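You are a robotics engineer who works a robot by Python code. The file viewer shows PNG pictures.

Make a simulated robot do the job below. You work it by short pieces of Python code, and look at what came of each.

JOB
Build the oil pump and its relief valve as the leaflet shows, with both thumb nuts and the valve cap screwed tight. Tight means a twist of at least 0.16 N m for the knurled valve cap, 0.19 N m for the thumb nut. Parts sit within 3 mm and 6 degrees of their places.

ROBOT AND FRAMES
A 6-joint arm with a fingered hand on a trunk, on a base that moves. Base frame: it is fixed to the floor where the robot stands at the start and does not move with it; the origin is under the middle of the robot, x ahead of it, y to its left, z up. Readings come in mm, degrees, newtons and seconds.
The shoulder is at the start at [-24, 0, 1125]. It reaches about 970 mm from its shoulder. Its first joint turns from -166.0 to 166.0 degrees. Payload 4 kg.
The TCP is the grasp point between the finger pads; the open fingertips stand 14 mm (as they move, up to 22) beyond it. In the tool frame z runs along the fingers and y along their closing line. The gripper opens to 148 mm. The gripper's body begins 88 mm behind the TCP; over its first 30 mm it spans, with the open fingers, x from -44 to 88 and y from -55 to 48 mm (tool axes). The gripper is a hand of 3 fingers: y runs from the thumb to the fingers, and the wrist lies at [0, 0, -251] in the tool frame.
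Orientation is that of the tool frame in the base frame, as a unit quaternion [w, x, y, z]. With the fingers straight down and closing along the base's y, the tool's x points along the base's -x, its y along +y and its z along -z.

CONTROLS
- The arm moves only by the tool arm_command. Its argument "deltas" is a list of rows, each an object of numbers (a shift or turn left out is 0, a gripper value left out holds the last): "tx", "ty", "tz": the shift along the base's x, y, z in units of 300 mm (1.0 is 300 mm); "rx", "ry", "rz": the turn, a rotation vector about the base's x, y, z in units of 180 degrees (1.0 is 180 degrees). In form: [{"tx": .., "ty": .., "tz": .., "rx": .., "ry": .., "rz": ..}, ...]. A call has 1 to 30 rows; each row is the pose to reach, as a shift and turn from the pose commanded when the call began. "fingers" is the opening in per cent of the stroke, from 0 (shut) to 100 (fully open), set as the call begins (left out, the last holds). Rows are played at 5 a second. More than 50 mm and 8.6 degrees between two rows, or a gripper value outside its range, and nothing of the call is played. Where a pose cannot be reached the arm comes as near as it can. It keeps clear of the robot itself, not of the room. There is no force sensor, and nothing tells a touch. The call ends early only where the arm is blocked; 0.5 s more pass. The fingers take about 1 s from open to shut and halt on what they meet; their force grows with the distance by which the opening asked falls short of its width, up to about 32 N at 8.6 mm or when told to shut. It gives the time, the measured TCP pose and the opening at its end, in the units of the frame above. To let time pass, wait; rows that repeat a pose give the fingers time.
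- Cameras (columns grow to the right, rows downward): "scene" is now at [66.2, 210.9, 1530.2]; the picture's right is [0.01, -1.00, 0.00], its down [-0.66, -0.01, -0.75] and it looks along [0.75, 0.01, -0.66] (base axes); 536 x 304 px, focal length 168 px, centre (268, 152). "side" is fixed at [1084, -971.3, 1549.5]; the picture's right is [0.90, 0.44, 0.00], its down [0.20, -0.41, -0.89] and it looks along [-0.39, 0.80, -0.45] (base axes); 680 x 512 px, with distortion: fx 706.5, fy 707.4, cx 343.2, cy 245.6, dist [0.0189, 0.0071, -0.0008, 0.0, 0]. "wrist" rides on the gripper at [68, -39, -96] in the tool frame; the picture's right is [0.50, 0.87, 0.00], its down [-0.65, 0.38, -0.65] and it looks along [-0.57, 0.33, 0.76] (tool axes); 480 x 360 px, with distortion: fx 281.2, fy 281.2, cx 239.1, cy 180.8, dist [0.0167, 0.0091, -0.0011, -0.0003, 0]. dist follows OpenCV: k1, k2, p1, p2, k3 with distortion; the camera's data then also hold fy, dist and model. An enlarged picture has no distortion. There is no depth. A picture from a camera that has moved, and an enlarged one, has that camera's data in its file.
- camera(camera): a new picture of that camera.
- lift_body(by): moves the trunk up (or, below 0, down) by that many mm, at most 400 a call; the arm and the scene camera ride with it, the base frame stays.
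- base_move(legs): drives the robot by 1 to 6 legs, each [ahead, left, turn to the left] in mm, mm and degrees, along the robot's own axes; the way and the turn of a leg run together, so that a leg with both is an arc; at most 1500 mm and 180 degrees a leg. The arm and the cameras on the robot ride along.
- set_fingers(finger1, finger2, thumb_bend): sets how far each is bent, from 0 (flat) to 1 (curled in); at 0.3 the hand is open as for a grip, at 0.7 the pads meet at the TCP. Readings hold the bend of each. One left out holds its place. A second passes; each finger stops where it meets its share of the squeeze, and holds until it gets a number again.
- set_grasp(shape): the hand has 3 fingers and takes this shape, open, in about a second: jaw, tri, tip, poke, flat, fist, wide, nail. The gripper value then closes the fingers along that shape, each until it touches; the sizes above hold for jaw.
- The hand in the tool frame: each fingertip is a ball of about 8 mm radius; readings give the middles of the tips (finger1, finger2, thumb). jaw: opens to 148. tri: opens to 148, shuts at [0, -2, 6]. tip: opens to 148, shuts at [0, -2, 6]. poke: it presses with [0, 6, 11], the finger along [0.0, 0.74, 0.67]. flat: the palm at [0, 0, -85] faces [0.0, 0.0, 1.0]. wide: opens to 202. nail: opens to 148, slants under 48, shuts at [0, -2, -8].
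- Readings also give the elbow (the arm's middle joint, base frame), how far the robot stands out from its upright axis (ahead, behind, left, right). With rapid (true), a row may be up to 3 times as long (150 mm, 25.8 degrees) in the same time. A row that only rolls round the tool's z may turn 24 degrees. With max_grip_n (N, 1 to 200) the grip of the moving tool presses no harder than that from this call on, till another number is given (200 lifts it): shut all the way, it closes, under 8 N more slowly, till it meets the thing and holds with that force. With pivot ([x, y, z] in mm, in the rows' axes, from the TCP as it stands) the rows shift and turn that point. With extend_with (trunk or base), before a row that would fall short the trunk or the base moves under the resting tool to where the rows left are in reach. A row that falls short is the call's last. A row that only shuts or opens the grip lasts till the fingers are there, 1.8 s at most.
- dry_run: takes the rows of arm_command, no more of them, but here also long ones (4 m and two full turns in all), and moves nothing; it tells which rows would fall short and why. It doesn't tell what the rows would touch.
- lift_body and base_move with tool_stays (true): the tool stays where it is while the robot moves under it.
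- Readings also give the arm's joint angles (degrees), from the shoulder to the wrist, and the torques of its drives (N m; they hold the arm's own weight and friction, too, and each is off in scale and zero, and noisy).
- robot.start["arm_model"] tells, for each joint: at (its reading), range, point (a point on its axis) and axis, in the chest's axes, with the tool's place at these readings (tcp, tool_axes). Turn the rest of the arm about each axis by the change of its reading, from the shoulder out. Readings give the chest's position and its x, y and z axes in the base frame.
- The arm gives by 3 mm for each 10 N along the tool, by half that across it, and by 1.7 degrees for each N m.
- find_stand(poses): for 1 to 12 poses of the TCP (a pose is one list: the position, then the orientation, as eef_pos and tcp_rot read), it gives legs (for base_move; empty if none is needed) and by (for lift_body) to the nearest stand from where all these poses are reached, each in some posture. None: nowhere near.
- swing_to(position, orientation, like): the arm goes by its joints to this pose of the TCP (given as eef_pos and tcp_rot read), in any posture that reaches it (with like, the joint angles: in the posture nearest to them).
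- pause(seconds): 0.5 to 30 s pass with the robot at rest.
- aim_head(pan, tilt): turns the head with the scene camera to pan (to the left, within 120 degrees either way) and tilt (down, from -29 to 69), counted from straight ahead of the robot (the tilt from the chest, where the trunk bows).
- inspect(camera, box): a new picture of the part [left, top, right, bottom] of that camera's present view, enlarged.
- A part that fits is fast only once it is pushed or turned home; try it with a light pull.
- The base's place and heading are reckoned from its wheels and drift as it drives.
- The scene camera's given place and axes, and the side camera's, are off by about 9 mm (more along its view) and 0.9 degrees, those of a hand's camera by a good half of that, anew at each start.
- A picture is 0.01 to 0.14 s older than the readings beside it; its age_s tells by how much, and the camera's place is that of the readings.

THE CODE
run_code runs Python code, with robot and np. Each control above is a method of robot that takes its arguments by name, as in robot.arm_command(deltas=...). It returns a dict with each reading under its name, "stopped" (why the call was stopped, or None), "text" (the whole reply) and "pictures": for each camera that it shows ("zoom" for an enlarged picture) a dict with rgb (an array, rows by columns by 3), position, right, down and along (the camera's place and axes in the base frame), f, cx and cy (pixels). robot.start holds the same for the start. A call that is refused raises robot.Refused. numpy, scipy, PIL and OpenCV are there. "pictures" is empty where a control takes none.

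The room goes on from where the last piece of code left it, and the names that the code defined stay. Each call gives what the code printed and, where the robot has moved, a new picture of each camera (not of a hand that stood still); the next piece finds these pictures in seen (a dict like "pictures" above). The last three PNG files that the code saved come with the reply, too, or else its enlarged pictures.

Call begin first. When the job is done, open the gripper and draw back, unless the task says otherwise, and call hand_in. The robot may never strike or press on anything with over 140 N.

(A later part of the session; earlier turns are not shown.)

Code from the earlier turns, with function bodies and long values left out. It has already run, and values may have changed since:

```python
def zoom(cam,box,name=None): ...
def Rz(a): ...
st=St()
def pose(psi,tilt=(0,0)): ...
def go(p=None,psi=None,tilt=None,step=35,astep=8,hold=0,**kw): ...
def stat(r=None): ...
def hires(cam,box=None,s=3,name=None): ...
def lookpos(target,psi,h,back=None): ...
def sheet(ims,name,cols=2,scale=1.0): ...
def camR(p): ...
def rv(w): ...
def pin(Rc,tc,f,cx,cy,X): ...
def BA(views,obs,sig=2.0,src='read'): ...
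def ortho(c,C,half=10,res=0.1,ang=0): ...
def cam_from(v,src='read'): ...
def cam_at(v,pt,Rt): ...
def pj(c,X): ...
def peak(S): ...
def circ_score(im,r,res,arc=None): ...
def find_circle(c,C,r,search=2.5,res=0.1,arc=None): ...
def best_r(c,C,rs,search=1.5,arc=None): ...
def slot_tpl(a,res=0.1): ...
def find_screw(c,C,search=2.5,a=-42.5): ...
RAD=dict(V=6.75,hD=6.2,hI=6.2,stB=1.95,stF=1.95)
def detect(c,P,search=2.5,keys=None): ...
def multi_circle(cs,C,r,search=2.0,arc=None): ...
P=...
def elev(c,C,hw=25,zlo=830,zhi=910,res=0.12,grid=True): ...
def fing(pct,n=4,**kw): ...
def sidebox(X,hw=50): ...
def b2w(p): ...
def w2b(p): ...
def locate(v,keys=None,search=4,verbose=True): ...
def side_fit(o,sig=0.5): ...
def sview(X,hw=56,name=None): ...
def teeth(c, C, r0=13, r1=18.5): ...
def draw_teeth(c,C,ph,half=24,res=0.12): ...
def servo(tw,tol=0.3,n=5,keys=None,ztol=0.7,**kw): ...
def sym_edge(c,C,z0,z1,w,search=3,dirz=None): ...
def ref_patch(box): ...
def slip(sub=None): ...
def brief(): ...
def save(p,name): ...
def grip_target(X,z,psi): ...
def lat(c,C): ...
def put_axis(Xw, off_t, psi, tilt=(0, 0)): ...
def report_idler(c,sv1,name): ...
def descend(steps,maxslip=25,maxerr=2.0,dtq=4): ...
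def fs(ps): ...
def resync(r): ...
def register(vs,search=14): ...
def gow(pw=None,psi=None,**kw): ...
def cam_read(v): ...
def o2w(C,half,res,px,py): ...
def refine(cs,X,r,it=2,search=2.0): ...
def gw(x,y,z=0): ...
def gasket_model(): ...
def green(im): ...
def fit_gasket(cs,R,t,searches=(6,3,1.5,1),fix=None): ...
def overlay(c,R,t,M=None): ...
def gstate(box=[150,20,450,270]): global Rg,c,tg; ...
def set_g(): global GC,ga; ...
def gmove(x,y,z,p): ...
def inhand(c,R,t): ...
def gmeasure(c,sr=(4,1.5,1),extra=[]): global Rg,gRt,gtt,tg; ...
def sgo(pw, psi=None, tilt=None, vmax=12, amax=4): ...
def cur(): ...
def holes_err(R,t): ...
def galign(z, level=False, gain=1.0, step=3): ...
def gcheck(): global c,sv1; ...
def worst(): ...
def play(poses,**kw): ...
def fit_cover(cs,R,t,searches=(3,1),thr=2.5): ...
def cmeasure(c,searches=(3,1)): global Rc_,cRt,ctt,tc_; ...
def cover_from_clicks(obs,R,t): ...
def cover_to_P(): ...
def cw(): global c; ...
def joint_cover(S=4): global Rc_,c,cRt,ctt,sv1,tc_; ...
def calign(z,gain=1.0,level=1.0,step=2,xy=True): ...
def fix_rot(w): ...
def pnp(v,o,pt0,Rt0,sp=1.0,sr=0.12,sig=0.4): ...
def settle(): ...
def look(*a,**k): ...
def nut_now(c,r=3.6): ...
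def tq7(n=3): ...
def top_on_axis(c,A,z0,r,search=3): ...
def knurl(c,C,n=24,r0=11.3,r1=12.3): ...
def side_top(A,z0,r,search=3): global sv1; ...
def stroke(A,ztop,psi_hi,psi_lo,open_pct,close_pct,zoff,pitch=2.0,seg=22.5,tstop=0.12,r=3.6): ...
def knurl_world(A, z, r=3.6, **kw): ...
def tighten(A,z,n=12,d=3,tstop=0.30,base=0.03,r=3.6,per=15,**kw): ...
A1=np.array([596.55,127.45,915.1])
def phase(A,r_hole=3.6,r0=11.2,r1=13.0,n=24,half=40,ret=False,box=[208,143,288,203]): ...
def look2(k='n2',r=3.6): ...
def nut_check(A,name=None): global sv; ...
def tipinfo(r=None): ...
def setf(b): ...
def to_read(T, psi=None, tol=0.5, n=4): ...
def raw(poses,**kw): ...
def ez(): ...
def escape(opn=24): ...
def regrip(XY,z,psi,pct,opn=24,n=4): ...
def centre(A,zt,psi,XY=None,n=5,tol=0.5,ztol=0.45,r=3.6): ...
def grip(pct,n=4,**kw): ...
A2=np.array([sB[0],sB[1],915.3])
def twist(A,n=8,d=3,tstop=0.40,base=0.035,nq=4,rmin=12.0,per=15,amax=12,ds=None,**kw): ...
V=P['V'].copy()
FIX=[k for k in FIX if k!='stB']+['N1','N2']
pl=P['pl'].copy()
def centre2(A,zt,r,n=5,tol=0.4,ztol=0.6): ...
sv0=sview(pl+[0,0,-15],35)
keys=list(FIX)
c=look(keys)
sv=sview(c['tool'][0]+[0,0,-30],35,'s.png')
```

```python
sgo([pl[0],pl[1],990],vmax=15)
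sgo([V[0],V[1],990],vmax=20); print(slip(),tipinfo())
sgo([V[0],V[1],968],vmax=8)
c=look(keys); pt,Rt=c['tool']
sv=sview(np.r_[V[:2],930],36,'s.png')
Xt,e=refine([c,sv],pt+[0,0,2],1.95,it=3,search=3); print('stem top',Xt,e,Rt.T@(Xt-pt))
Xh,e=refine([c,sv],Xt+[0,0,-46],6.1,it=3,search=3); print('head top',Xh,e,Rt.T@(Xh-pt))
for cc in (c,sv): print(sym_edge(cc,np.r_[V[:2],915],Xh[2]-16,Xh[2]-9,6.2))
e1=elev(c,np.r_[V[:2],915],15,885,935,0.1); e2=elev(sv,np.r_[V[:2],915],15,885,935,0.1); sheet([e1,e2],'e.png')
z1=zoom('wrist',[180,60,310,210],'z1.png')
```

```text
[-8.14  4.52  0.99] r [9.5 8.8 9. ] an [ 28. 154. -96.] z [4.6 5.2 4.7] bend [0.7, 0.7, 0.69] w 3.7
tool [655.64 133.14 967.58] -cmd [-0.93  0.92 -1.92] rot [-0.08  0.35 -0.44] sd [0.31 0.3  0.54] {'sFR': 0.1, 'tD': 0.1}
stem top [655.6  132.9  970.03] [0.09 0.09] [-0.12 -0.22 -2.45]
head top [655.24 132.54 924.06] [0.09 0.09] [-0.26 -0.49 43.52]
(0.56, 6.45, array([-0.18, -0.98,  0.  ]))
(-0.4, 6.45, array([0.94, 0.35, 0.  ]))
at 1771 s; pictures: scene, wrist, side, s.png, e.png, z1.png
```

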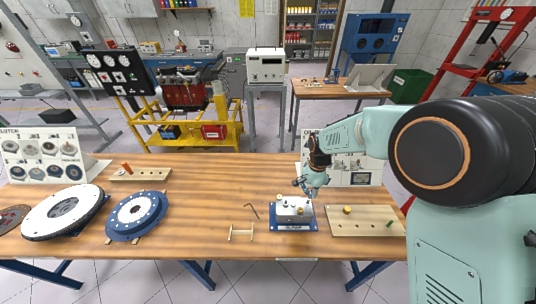

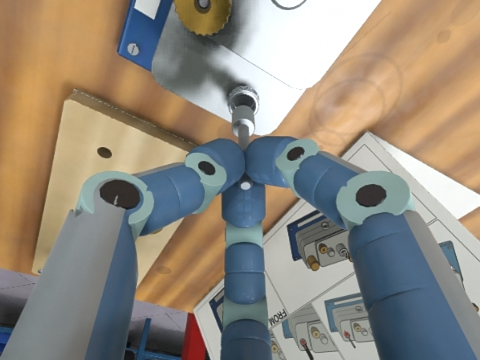

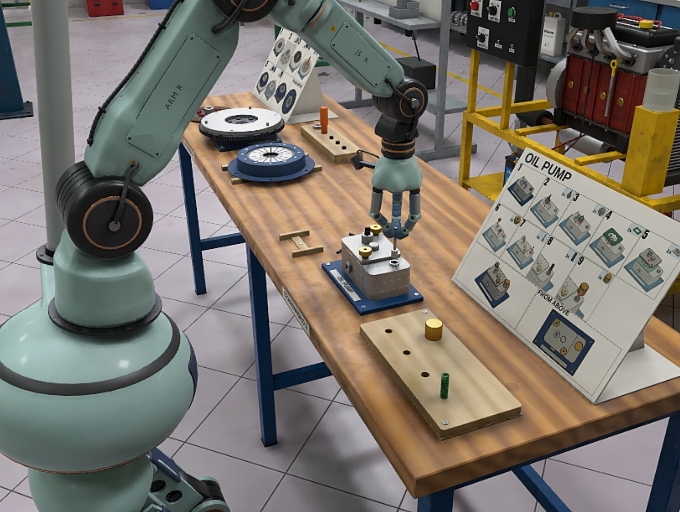

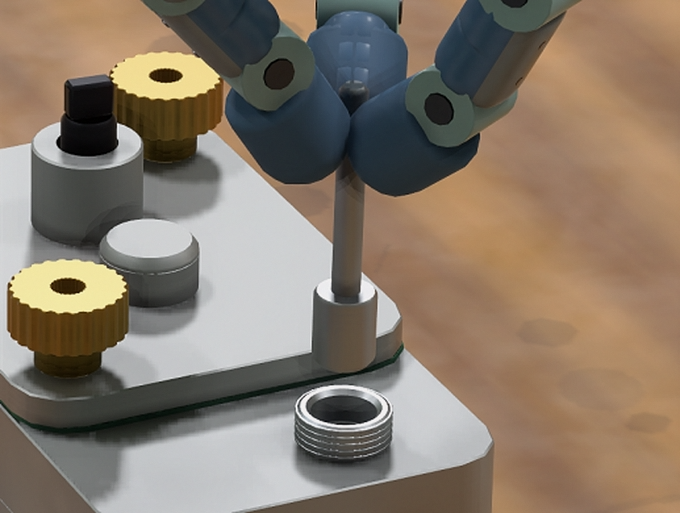

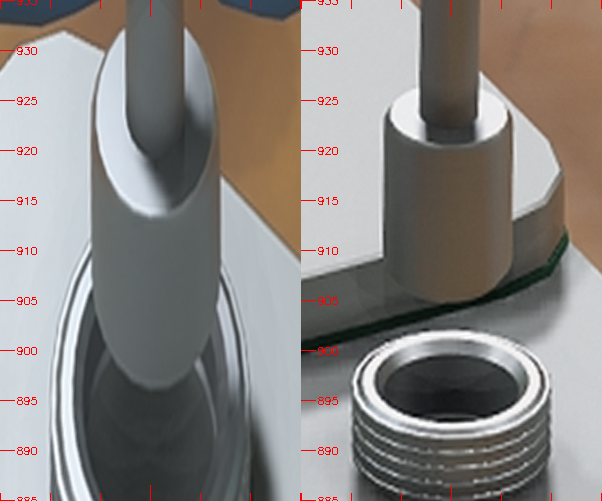

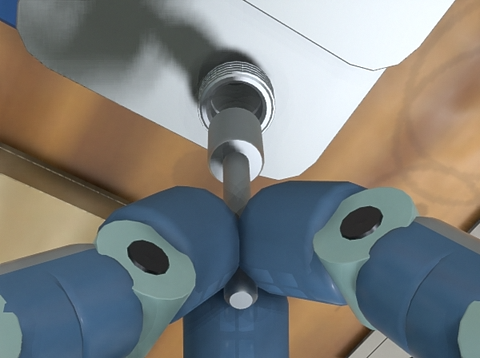

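```python
def head_off(z0,z1,w,name=None,zc=905):
    global c,sv
    c=look(keys,verbose=False); sv=sview(np.r_[V[:2],zc+15],32)
    M=[];b=[];out=[]
    for cc in (c,sv):
        C=np.r_[V[:2],zc]; o,ww,ed=sym_edge(cc,C,z0,z1,w,search=2.5); M.append(ed[:2]); b.append(o); out.append((o,ww))
    d=np.linalg.solve(np.array(M),np.array(b)); print('tool',c['tool'][0],out,'off',d)
    if name: sheet([elev(cc,np.r_[V[:2],zc],15,885,935,0.1) for cc in (c,sv)],name)
    return d
go(st.p+[0.25,0.5,-8.5],step=3,hold=1)
d=head_off(906,913,6.45,'e.png')
```

```text
tool [655.45 133.1  959.81] [(0.54, 6.5), (-0.24, 6.45)] off [-0.06 -0.54]
at 1772 s; pictures: scene, wrist, side, e.png
```

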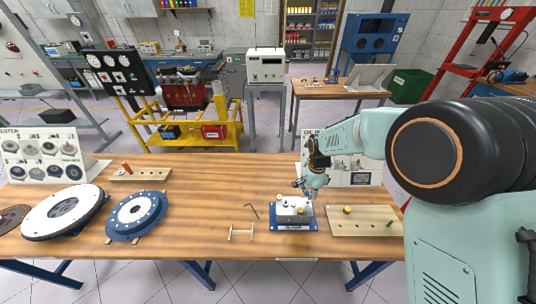

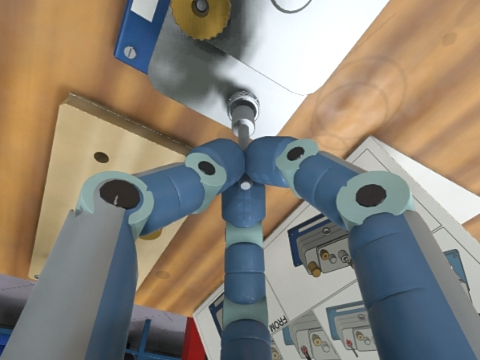

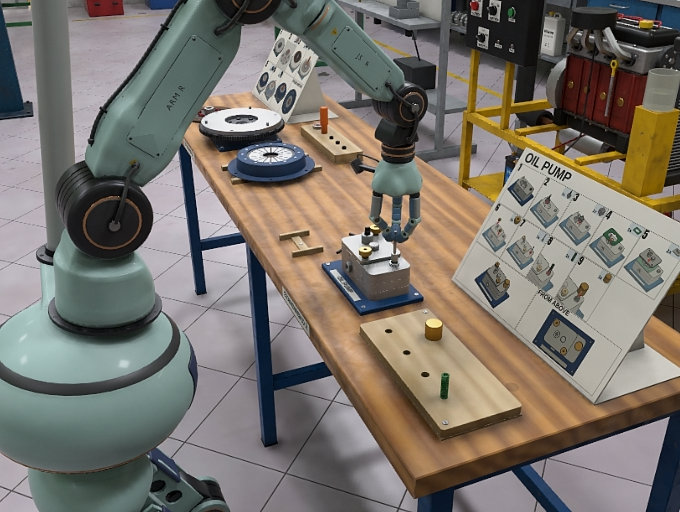

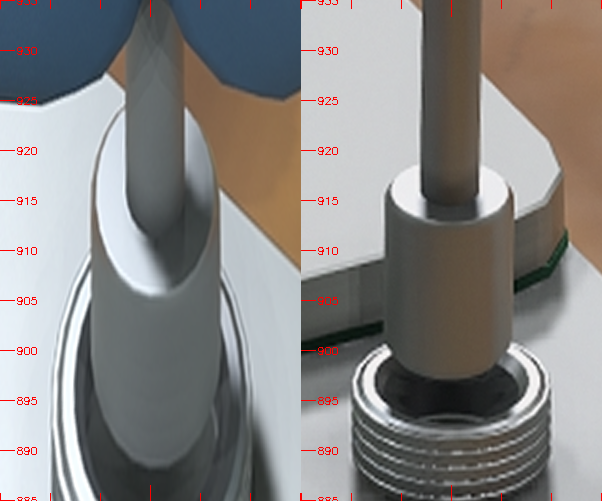

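```python
go(st.p+[0.05,0.45,-1.0],hold=1)
ref_patch([215,160,275,205]); st.sub=(200,150,290,240)
ok=descend([1.5,1.5,1.5,1.5,2,2,3,3],maxslip=16,maxerr=3,dtq=2.5)
d=head_off(903,912,3.0,'e.png')
save(sv,'s.png'); z1=zoom('wrist',[180,60,310,210],'z1.png')
```

```text
z cmd 958.5 err [-1.81 -0.02 -1.31] tq [-0.12, -18.64, 0.04, -5.75, 0.03, 0.02, 0.05] w 4.0 [-0.12  0.64  1.  ]
z cmd 957.0 err [-1.21 -0.12 -0.51] tq [-0.27, -18.45, 0.29, -5.64, 0.05, -0.03, 0.02] w 4.0 [-1.07  2.34  1.  ]
z cmd 955.5 err [-0.91 -0.92 -0.41] tq [-0.29, -18.69, 0.05, -5.51, 0.05, 0.0, 0.04] w 4.0 [-2.01  2.31  1.  ]
z cmd 954.0 err [-0.91  0.28 -1.21] tq [-0.17, -18.6, 0.0, -5.5, 0.04, -0.02, 0.03] w 4.0 [2.87 0.1  1.  ]
z cmd 952.0 err [-1.31  0.28 -0.21] tq [-0.05, -18.45, 0.2, -5.43, 0.06, 0.02, -0.02] w 4.0 [3.21 0.16 1.  ]
z cmd 950.0 err [-0.21 -0.22 -1.61] tq [-0.06, -18.55, 0.18, -5.4, 0.03, -0.03, 0.02] w 4.0 [3.4  0.17 1.  ]
z cmd 947.0 err [-1.21  0.98 -1.31] tq [-0.19, -18.56, 0.21, -5.84, 0.05, -0.04, 0.02] w 4.0 [3.94 0.25 1.  ]
z cmd 944.0 err [-1.41 -0.12 -1.71] tq [-0.11, -18.86, 0.18, -5.59, 0.04, -0.03, 0.05] w 4.0 [4.41 0.1  1.  ]
tool [655.59 133.92 943.97] [(-0.2, 2.95), (0.2, 2.9)] off [0.15 0.17]
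at 1778 s; pictures: scene, wrist, side, e.png, s.png, z1.png
```

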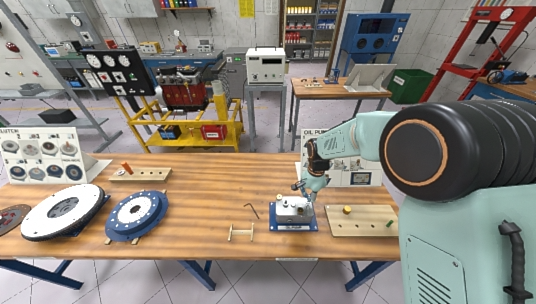

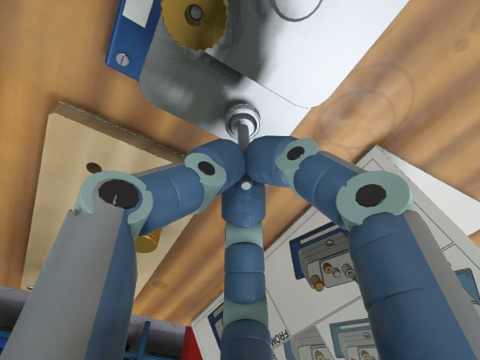

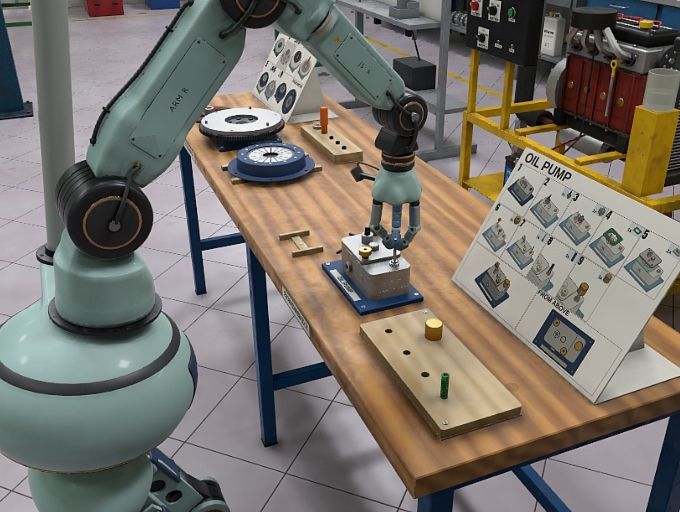

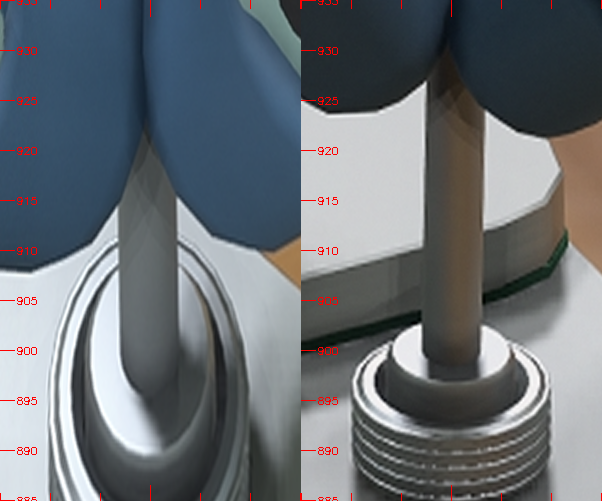

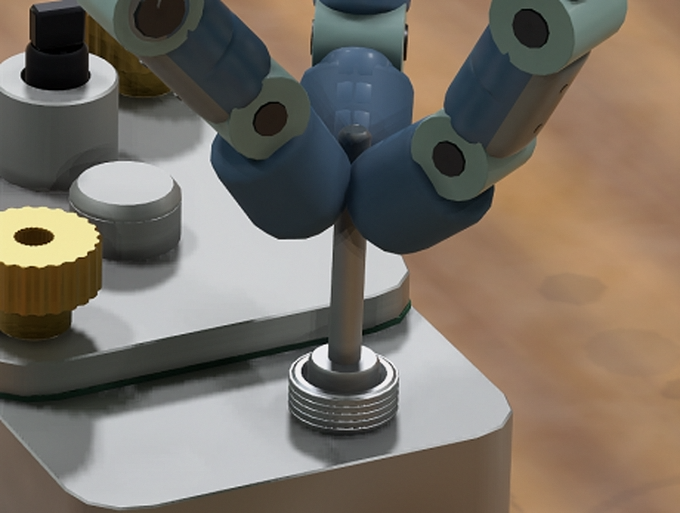

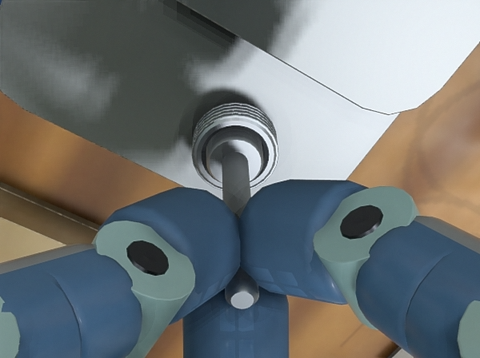

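```python
go(st.p+[-0.2,-0.3,0])
ok=descend([3,3,3,3,2.5,2.5,2,2,2,2,1.5],maxslip=16,maxerr=1.5,dtq=2.0)
c=look(keys)
sv=sview(np.r_[V[:2],910],30,'s.png'); z1=zoom('wrist',[180,100,310,210],'z1.png')
```

```text
z cmd 941.0 err [-0.91  0.88 -0.31] tq [0.0, -18.58, 0.17, -5.33, 0.03, -0.02, 0.03] w 4.0 [ 4.17 -0.    1.  ]
z cmd 938.0 err [-0.01  1.38 -1.21] tq [0.02, -18.48, 0.22, -5.19, 0.04, -0.02, 0.05] w 4.0 [ 3.94 -0.11  1.  ]
z cmd 935.0 err [-1.71  0.18 -0.41] tq [-0.13, -18.8, 0.05, -5.3, 0.06, -0.03, 0.03] w 3.1 [4.33 0.81 1.  ]
z cmd 932.0 err [-0.71 -0.62  0.19] tq [-0.05, -18.59, 0.22, -5.65, 0.0, 0.0, 0.03] w 3.1 [2.09 1.73 0.99]
z cmd 929.5 err [-1.71 -0.62 -0.61] tq [-0.14, -19.13, 0.15, -5.16, 0.02, 0.01, 0.03] w 3.1 [2.62 1.46 0.99]
z cmd 927.0 err [-0.91  0.98 -2.01] tq [-0.02, -19.15, 0.11, -5.62, 0.1, -0.05, -0.02] w 3.1 [4.02 0.81 1.  ]
z cmd 925.0 err [-1.61  0.28 -0.81] tq [-0.24, -19.17, 0.02, -5.28, 0.01, -0.01, 0.06] w 3.1 [4.31 0.99 1.  ]
z cmd 923.0 err [-0.31  1.58 -1.31] tq [-0.19, -19.15, 0.15, -5.24, 0.05, -0.03, 0.03] w 3.1 [4.28 0.98 1.  ]
z cmd 921.0 err [-1.71  1.18 -1.81] tq [-0.16, -18.68, 0.14, -4.97, 0.04, -0.04, 0.09] w 2.8 [3.33 0.59 0.99]
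z cmd 919.0 err [-1.31  0.58 -1.51] tq [-0.12, -18.79, 0.2, -5.49, 0.05, -0.05, 0.02] w 2.5 [ 2.61 -1.29  0.99]
z cmd 917.5 err [-0.91  0.78 -0.31] tq [-0.08, -19.34, 0.34, -5.41, 0.04, 0.01, 0.04] w 2.5 [ 2.63 -1.28  0.99]
tool [654.95 133.4  916.61] -cmd [-1.73  0.53 -0.89] rot [-0.06  0.36 -0.38] sd [0.1  0.12 0.48] {'sFR': 0.2, 'tD': 0.2, 'N1': 0.1}
at 1786 s; pictures: scene, wrist, side, s.png, z1.png
```

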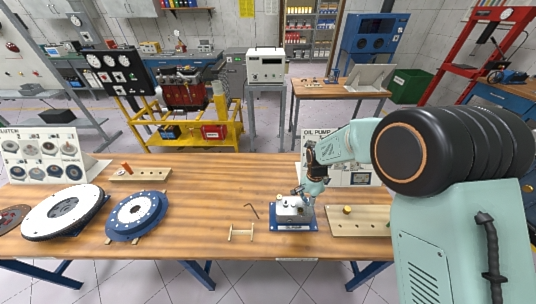

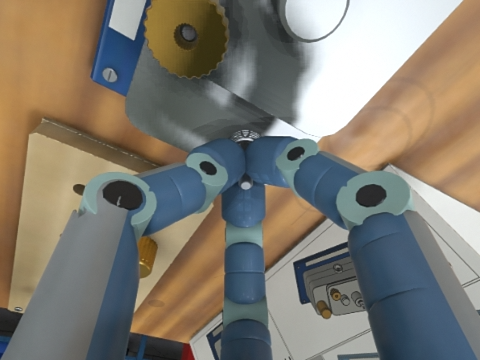

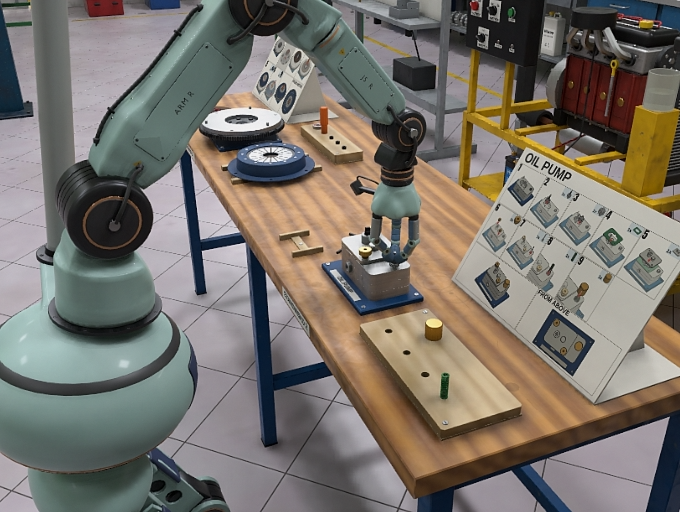

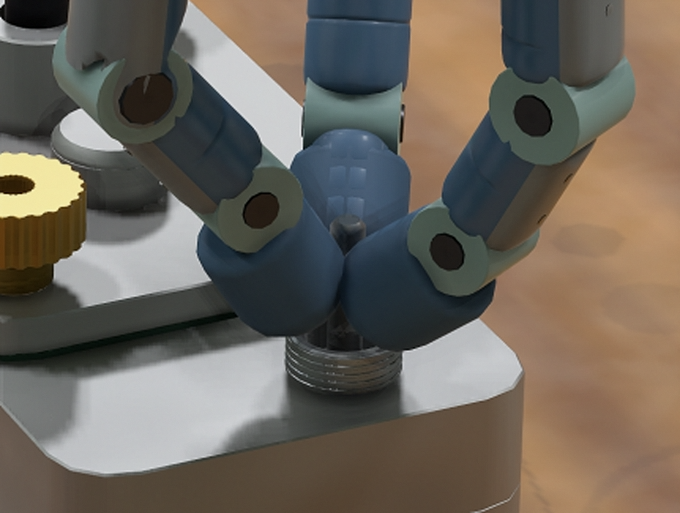

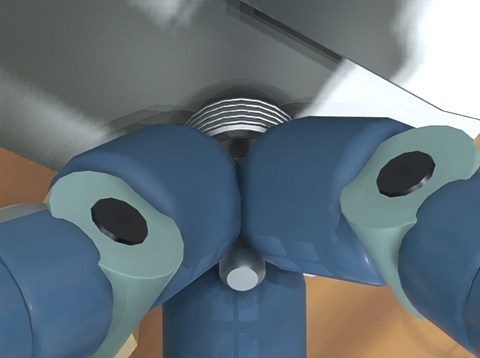

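```python
descend([1.5],maxslip=16,maxerr=1.5,dtq=2.0)
grip(7,n=4); grip(14,n=3)
go(st.p+[0,0,22],step=6,hold=1)
c=look(keys)
sv=sview(np.r_[V[:2],905],26,'s.png'); z1=zoom('wrist',[190,100,300,190],'z1.png')
sheet([elev(cc,np.r_[V[:2],905],15,885,935,0.1) for cc in (c,sv)],'e.png')
```

```text
z cmd 916.0 err [ 0.09  0.18 -1.21] tq [-0.12, -19.05, 0.09, -5.31, 0.05, -0.04, 0.03] w 2.7 [5.65 0.95 0.99]
grip z 914.8 ez -1.2 -19.26 r [12.2 12.4 13.3] an [ 31. 149. -90.] z [5.9 6.5 6.4] bend [0.67, 0.68, 0.67] w 10.4
grip z 914.8 ez -1.2 -19.29 r [19.  18.  18.4] an [ 32. 151. -91.] z [6.7 6.4 6.3] bend [0.64, 0.64, 0.64] w 21.9
tool [655.49 133.61 935.96] -cmd [-1.19  0.74 -2.04] rot [-0.11  0.3  -0.44] sd [0.06 0.08 0.31] {'sFR': 0.3, 'tBL': 0.1, 'V': 2.3, 'cap': 0.3, 'N1': 0.4}
at 1791 s; pictures: scene, wrist, side, s.png, z1.png, e.png
```

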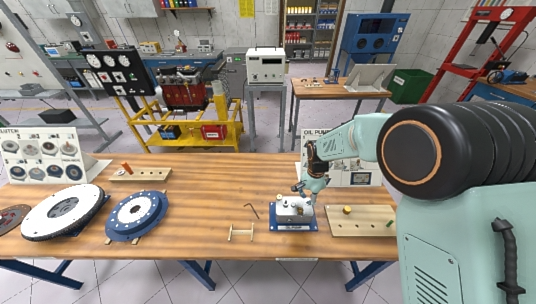

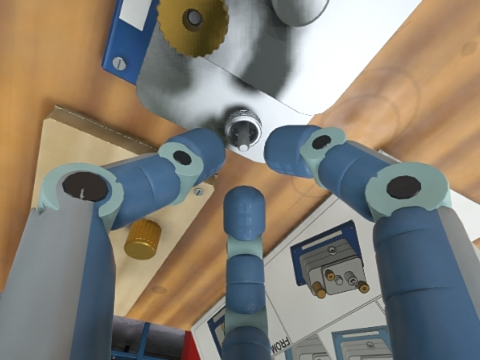

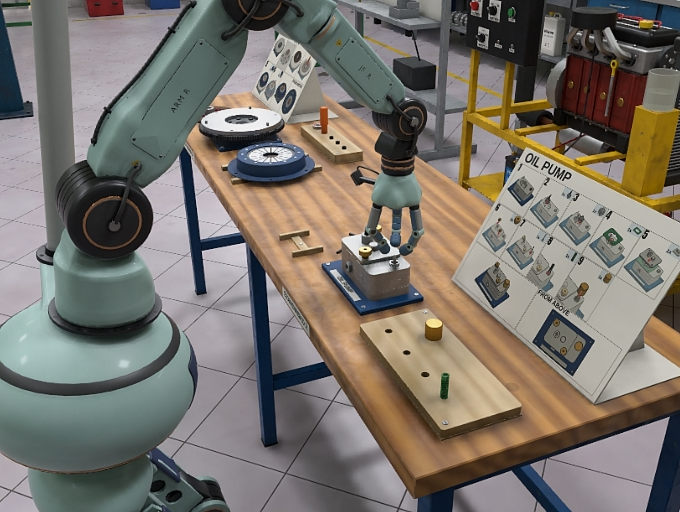

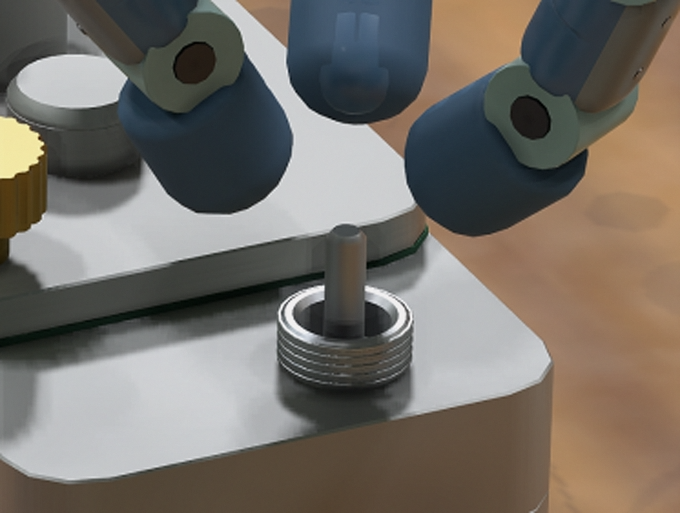

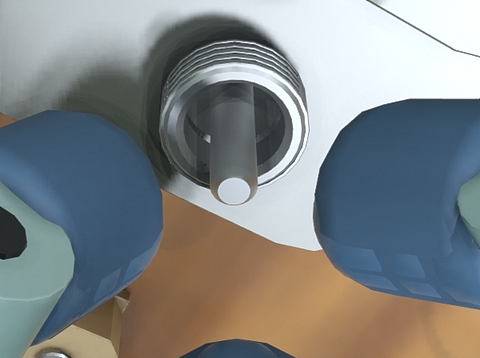

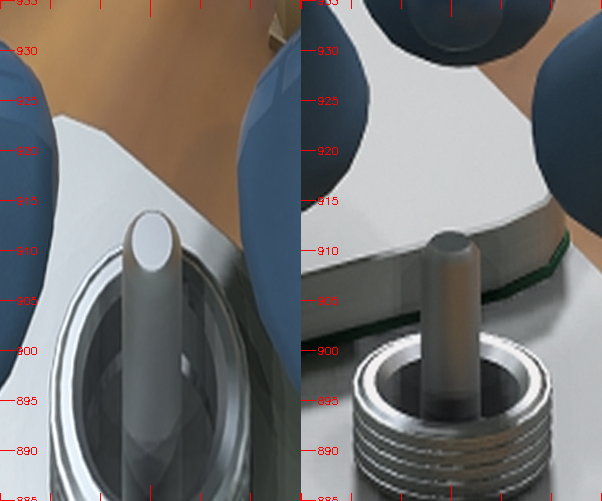

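```python
Xs,e=refine([c,sv],np.r_[V[:2],911],1.95,it=3,search=2); print(Xs,e)
P['stem']=Xs.copy(); RAD['stem']=1.95
FIX.remove('V'); keys=list(FIX)
sp=P['sp'].copy()
sgo([V[0],V[1],975],vmax=20)
sgo([sp[0]+1.3,sp[1]+2.3,975],vmax=30)
fing(18,n=2)
sgo([sp[0]+1.3,sp[1]+2.3,912],vmax=20)
c=look(keys)
sv=sview(sp+[0,0,-18],28,'s.png'); z1=zoom('wrist',[190,80,300,170],'z1.png')
```

```text
[654.99 133.06 910.97] [0.02 0.02]
few features ['sp']
at 1798 s; pictures: scene, wrist, side, s.png, z1.png
```

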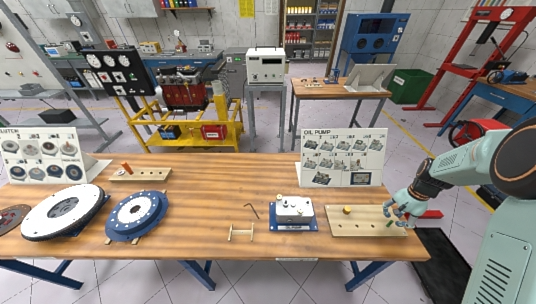

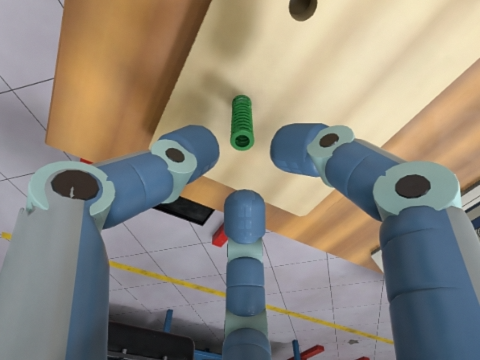

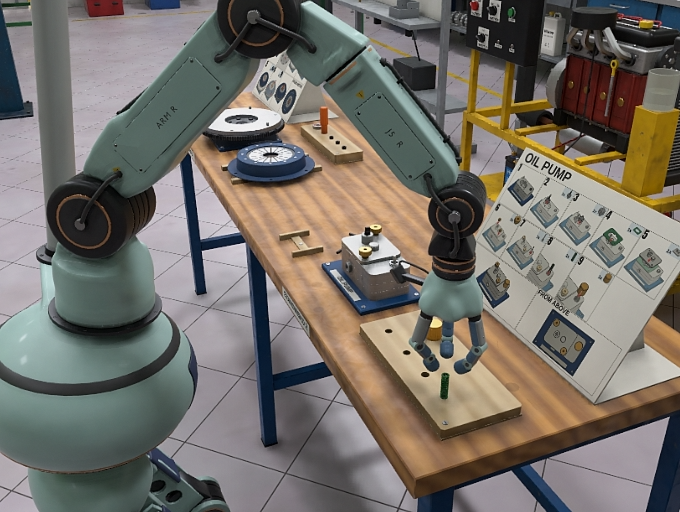

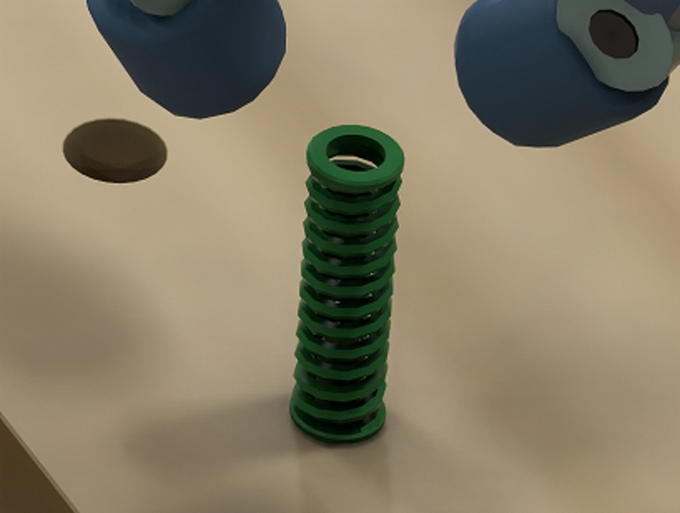

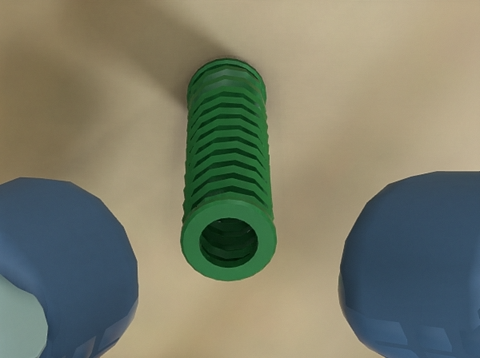

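```python
go(st.p+[0,0,-17],step=6,hold=1)
centre2(sp,889,3.85,n=3)
centre2(sp,880.8,3.85)
grip(13,n=3,max_grip_n=7.)
grip(0,n=8,max_grip_n=7.)
sv0=sview(sp+[0,0,-15],32)
FIX.remove('sp'); keys=list(FIX)
ref_patch([215,160,275,205]); st.sub=(170,130,320,260)
for dz in (3,4,6,8,8,8,8,10):
    go(st.p+[0,0,dz],step=2.5); brief(); s=slip(); print(s,tipinfo())
    if np.abs(s[:2]).max()>30: break
sv=sview(np.r_[sp[:2],st.p[2]-28],40); sheet([sv0,sv],'s.png')
z1=zoom('wrist',[180,90,310,210],'z1.png')
```

```text
centre 2 [-0.3   0.56  0.  ] score 6.0 cmd [ 846.4 -143.6  889.8] tq2 -19.6
centre 4 [-0.34 -0.57 -0.2 ] score 6.1 cmd [ 847.2 -143.6  881.5] tq2 -19.82
grip z 881.0 ez -0.5 -19.8 r [17.4 17.1 17.7] an [ 32. 154. -90.] z [6.7 5.6 5.6] bend [0.65, 0.65, 0.65] w 18.3
grip z 881.0 ez -0.5 -19.94 r [11.8 11.6 10.2] an [ 30. 147. -87.] z [6.9 5.4 6.7] bend [0.68, 0.68, 0.68] w 7.6
z cmd 884.5 err [-2.14  0.9  -1.26] tq [1.42, -19.93, 0.23, -5.28, 0.03, 0.05, 0.05] w 7.6 [-0.95  0.03  1.  ] r [11.8 11.6 10.2] an [ 30. 147. -87.] z [6.9 5.4 6.7] bend [0.68, 0.68, 0.68] w 7.6
z cmd 888.5 err [-0.34  1.   -2.66] tq [0.87, -19.19, 0.29, -5.35, -0.02, 0.09, 0.03] w 7.6 [-2.34 -1.72  0.96] r [11.8 11.6 10.2] an [ 30. 147. -87.] z [6.9 5.4 6.7] bend [0.68, 0.68, 0.68] w 7.6
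z cmd 894.5 err [-0.94  0.5  -0.96] tq [1.46, -19.02, 0.22, -4.9, 0.02, -0.06, 0.0] w 7.6 [-1.82 -2.73  0.95] r [11.8 11.6 10.2] an [ 30. 147. -87.] z [6.9 5.4 6.7] bend [0.68, 0.68, 0.68] w 7.6
z cmd 902.5 err [-1.14  0.7  -1.16] tq [1.13, -19.42, 0.08, -5.12, 0.01, 0.09, 0.03] w 7.4 [5.01 5.79 0.99] r [11.9 12.2 10.2] an [ 31. 146. -87.] z [6.4 6.3 6.7] bend [0.68, 0.68, 0.68] w 7.4
z cmd 910.5 err [-1.14  0.1  -1.76] tq [1.32, -19.29, 0.01, -5.23, 0.02, 0.09, 0.04] w 7.4 [5.01 5.81 0.99] r [11.9 12.2 10.2] an [ 31. 146. -87.] z [6.4 6.3 6.7] bend [0.68, 0.68, 0.68] w 7.4
z cmd 918.5 err [ 0.46  0.6  -1.76] tq [1.16, -19.39, 0.24, -5.1, 0.02, -0.02, 0.06] w 7.3 [5.06 4.4  0.99] r [11.9 12.2 10.2] an [ 31. 146. -87.] z [6.4 6.3 6.7] bend [0.68, 0.68, 0.68] w 7.3
z cmd 926.5 err [ 0.46 -0.9  -1.96] tq [1.47, -18.97, 0.18, -4.97, 0.07, -0.03, -0.01] w 7.3 [5.05 4.39 0.99] r [11.9 12.2 10.2] an [ 31. 146. -87.] z [6.4 6.3 6.7] bend [0.68, 0.68, 0.68] w 7.3
z cmd 936.5 err [-0.74 -0.2  -0.76] tq [1.55, -19.1, 0.15, -5.53, 0.05, 0.05, 0.04] w 7.3 [5.02 4.39 0.99] r [11.9 12.2 10.2] an [ 31. 146. -87.] z [6.4 6.3 6.7] bend [0.68, 0.68, 0.68] w 7.3
at 1819 s; pictures: scene, wrist, side, s.png, z1.png
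```

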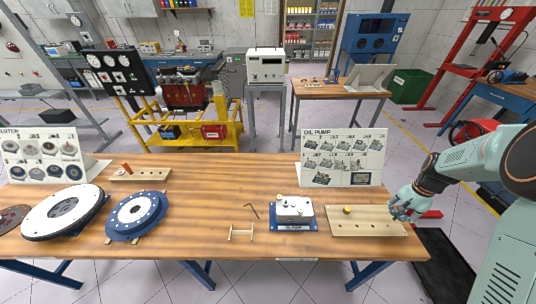

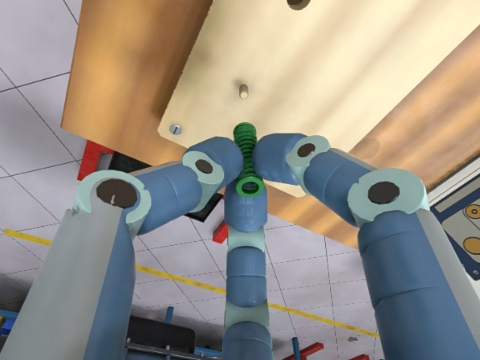

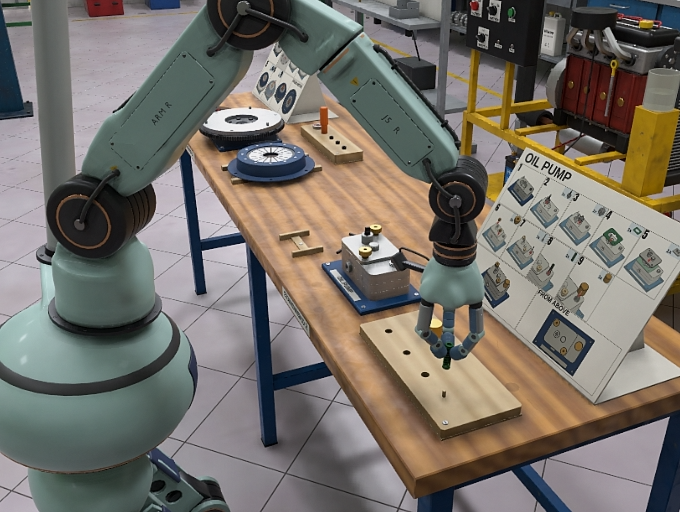

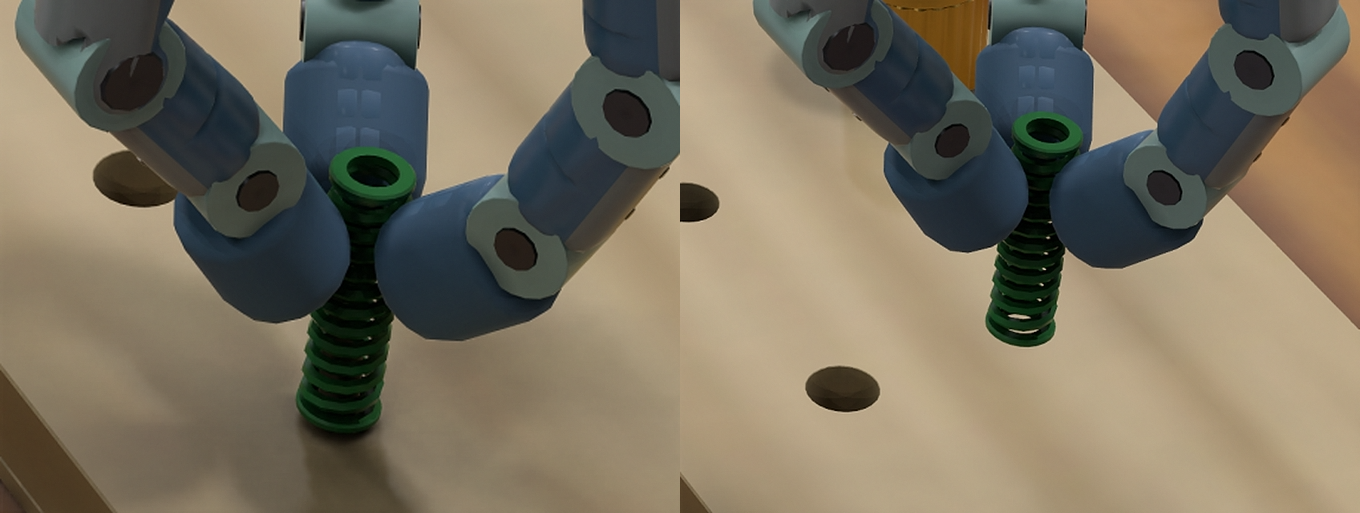

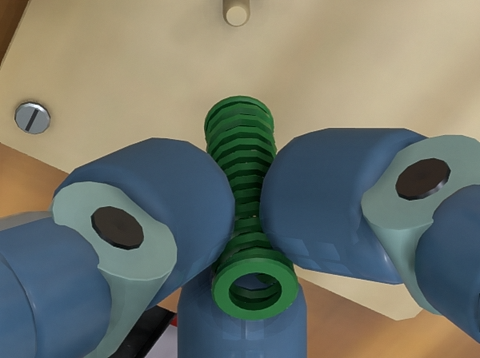

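```python
sgo([sp[0],sp[1],985],vmax=15)
sgo([V[0],V[1],985],vmax=20); print(slip(),tipinfo())
sgo([V[0],V[1],962],vmax=8)
keys=list(FIX)+['stem']
def spring_pose(name=None,zb=None):
    global c,sv
    c=look(keys,verbose=False); pt,Rt=c['tool']
    sv=sview(np.r_[V[:2],pt[2]-25],36)
    Xt,e=refine([c,sv],pt+Rt@sp_t,3.85,it=3,search=3)
    z=Xt[2]-42; M=[];b=[];out=[]
    for cc in (c,sv):
        o,ww,ed=sym_edge(cc,np.r_[V[:2],z],z-0.8,z+1.6,6.0,search=4); M.append(ed[:2]); b.append(o); out.append((o,ww))
    d=np.linalg.solve(np.array(M),np.array(b)); ax=(Xt[:2]-V[:2]-d)/42
    print('tool',pt,'top',Xt-np.r_[V[:2],0],e,'in tool',Rt.T@(Xt-pt),out,'bottom off',d,'z %.1f'%z,'lean',np.degrees(ax))
    if name: sheet([elev(cc,np.r_[V[:2],915],15,890,970,0.12) for cc in (c,sv)],name)
    return d,ax,Xt
sp_t=np.array([0,0,-1.5])
d,ax,Xt=spring_pose('e.png'); save(sv,'s.png'); z1=zoom('wrist',[180,90,310,210],'z1.png')
```

```text
[-0.54  1.74  0.96] r [12.1 12.8 10.2] an [ 27. 148. -87.] z [5.9 6.2 6.7] bend [0.68, 0.68, 0.68] w 7.3
tool [655.91 132.57 961.95] top [  2.33   0.64 964.16] [0.1 0.1] in tool [-0.23  1.95 -2.22] [(0.06, 6.1), (0.24, 6.1)] bottom off [ 0.3  -0.11] z 922.2 lean [2.77 1.02]
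at 1828 s; pictures: scene, wrist, side, e.png, s.png, z1.png
```

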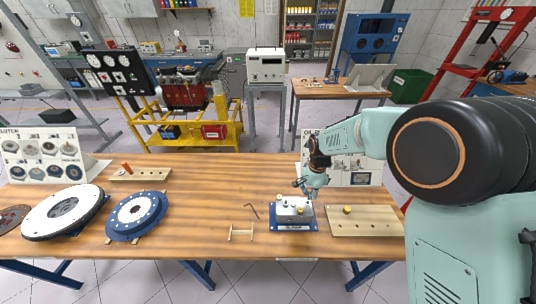

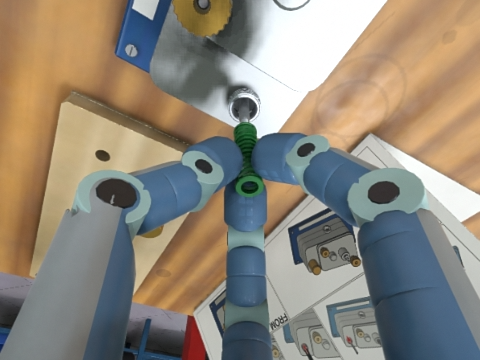

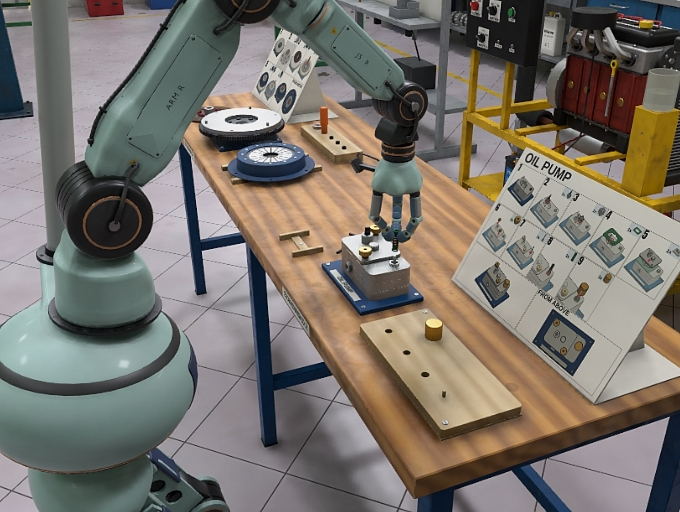

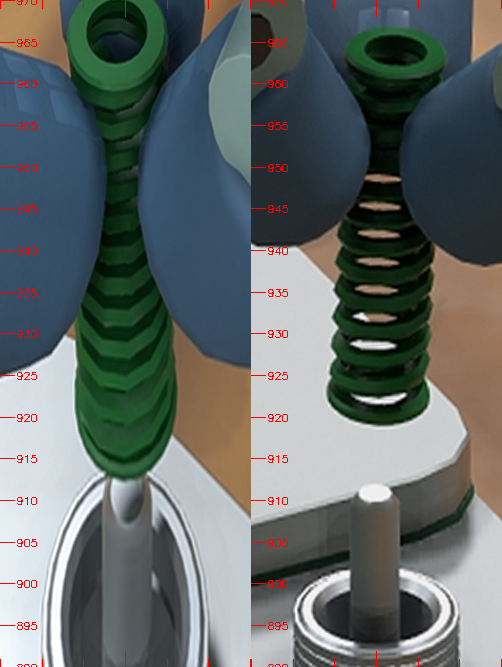

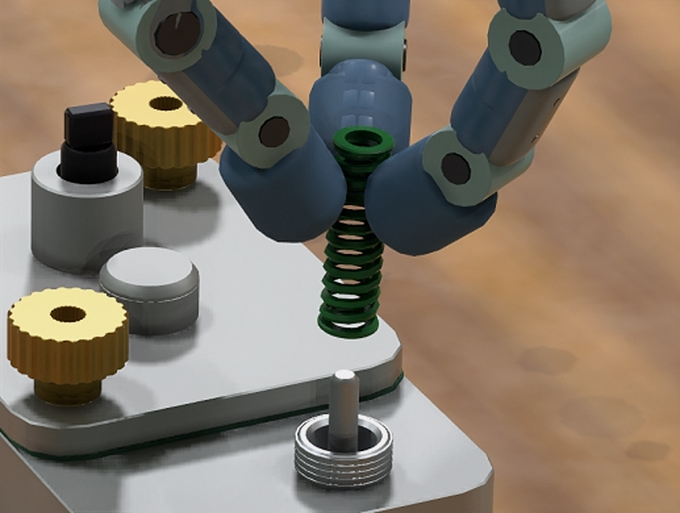

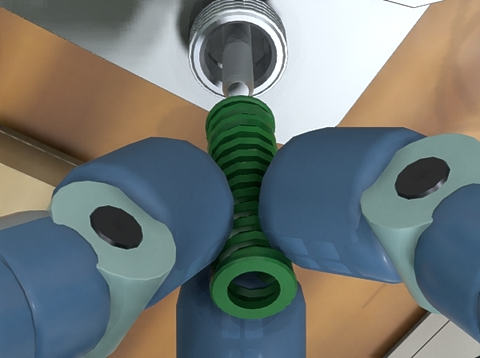

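```python
sp_t=c['tool'][1].T@(Xt-c['tool'][0])
go(st.p+[-2.3,-0.65,-7],tilt=[1.0,-2.75],step=2.5,hold=1)
d,ax,Xt=spring_pose('e.png')
if np.linalg.norm(d)>0.4:
    go(st.p+np.r_[-d,-1],hold=1); d,ax,Xt=spring_pose('e.png')
```

```text
tool [653.18 132.26 955.35] top [ -0.51   0.32 957.62] [0.03 0.03] in tool [-0.21  1.97 -2.19] [(-0.16, 6.15), (-0.3, 6.1)] bottom off [-0.4   0.22] z 915.6 lean [-0.15  0.14]
tool [653.88 131.64 954.48] top [  0.32  -0.32 956.61] [0.02 0.02] in tool [-0.32  2.03 -2.04] [(0.34, 6.1), (0.24, 6.1)] bottom off [ 0.4 -0.4] z 914.6 lean [-0.12  0.1 ]
at 1830 s; pictures: scene, wrist, side, e.png
```

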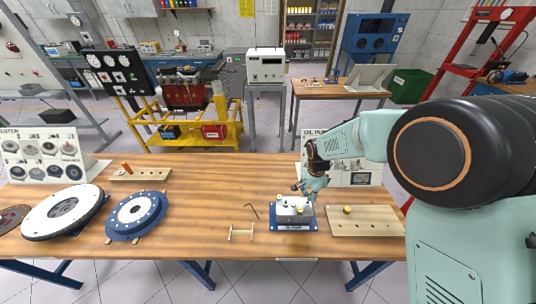

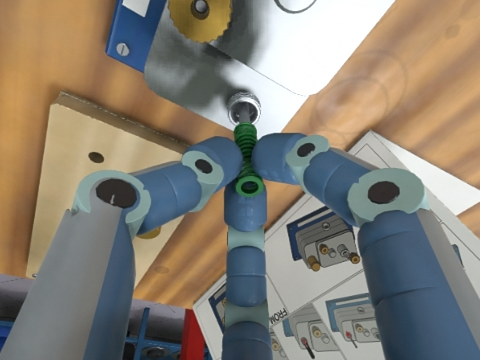

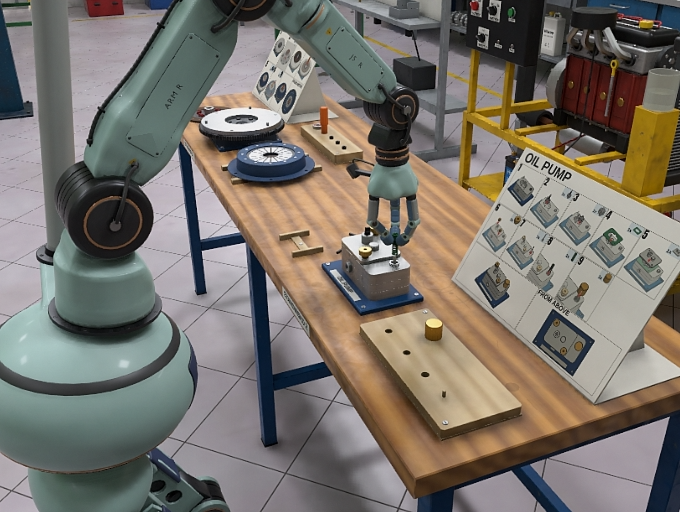

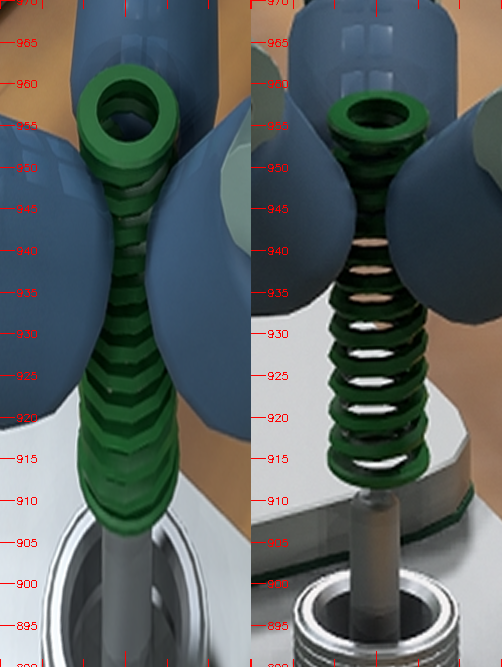

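```python
keys=list(FIX)
go(st.p+[-0.3,0.2,-1],hold=1)
ref_patch([215,160,275,205]); st.sub=(190,150,340,280)
ok=descend([1.5,1.5,1.5,2,2.5,2.5,2.5],maxslip=16,maxerr=1.5,dtq=2.0)
d,ax,Xt=spring_pose('e.png')
```

```text
z cmd 953.0 err [ 0.09 -0.6  -0.41] tq [-0.14, -17.78, 0.24, -5.45, 0.04, -0.07, 0.06] w 6.9 [-0.02 -0.01  1.  ]
z cmd 951.5 err [-0.21 -0.6  -1.01] tq [-0.27, -18.77, 0.19, -5.34, -0.02, -0.07, 0.05] w 6.9 [-0.02 -0.01  1.  ]
z cmd 950.0 err [-0.61 -0.   -1.41] tq [-0.21, -18.16, 0.04, -5.21, -0.01, -0.05, 0.06] w 6.9 [-0.03 -0.02  1.  ]
z cmd 948.0 err [-2.41  1.1  -1.71] tq [-0.23, -18.48, -0.16, -5.3, 0.01, -0.05, 0.04] w 6.9 [-0.04 -0.03  1.  ]
z cmd 945.5 err [-1.51  0.9  -0.61] tq [0.0, -18.18, 0.01, -5.61, 0.02, -0.04, 0.03] w 7.7 [  8.68 -15.7    0.87]
z cmd 943.0 err [-0.51  0.3  -2.11] tq [-0.02, -18.07, 0.16, -5.44, 0.05, -0.08, 0.05] w 8.4 [  6.11 -11.72   0.88]
z cmd 940.5 err [-2.01 -0.5  -0.91] tq [-0.11, -17.86, 0.0, -5.24, 0.02, -0.09, 0.05] w 8.6 [-1.97 -2.97  0.89]
tool [652.85 131.97 939.3 ] top [ -1.36   0.06 941.96] [0.02 0.02] in tool [ 0.18  1.66 -2.6 ] [(-1.0, 6.15), (1.1, 6.1)] bottom off [0.84 0.89] z 900.0 lean [-3.   -1.13]
at 1836 s; pictures: scene, wrist, side, e.png
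```

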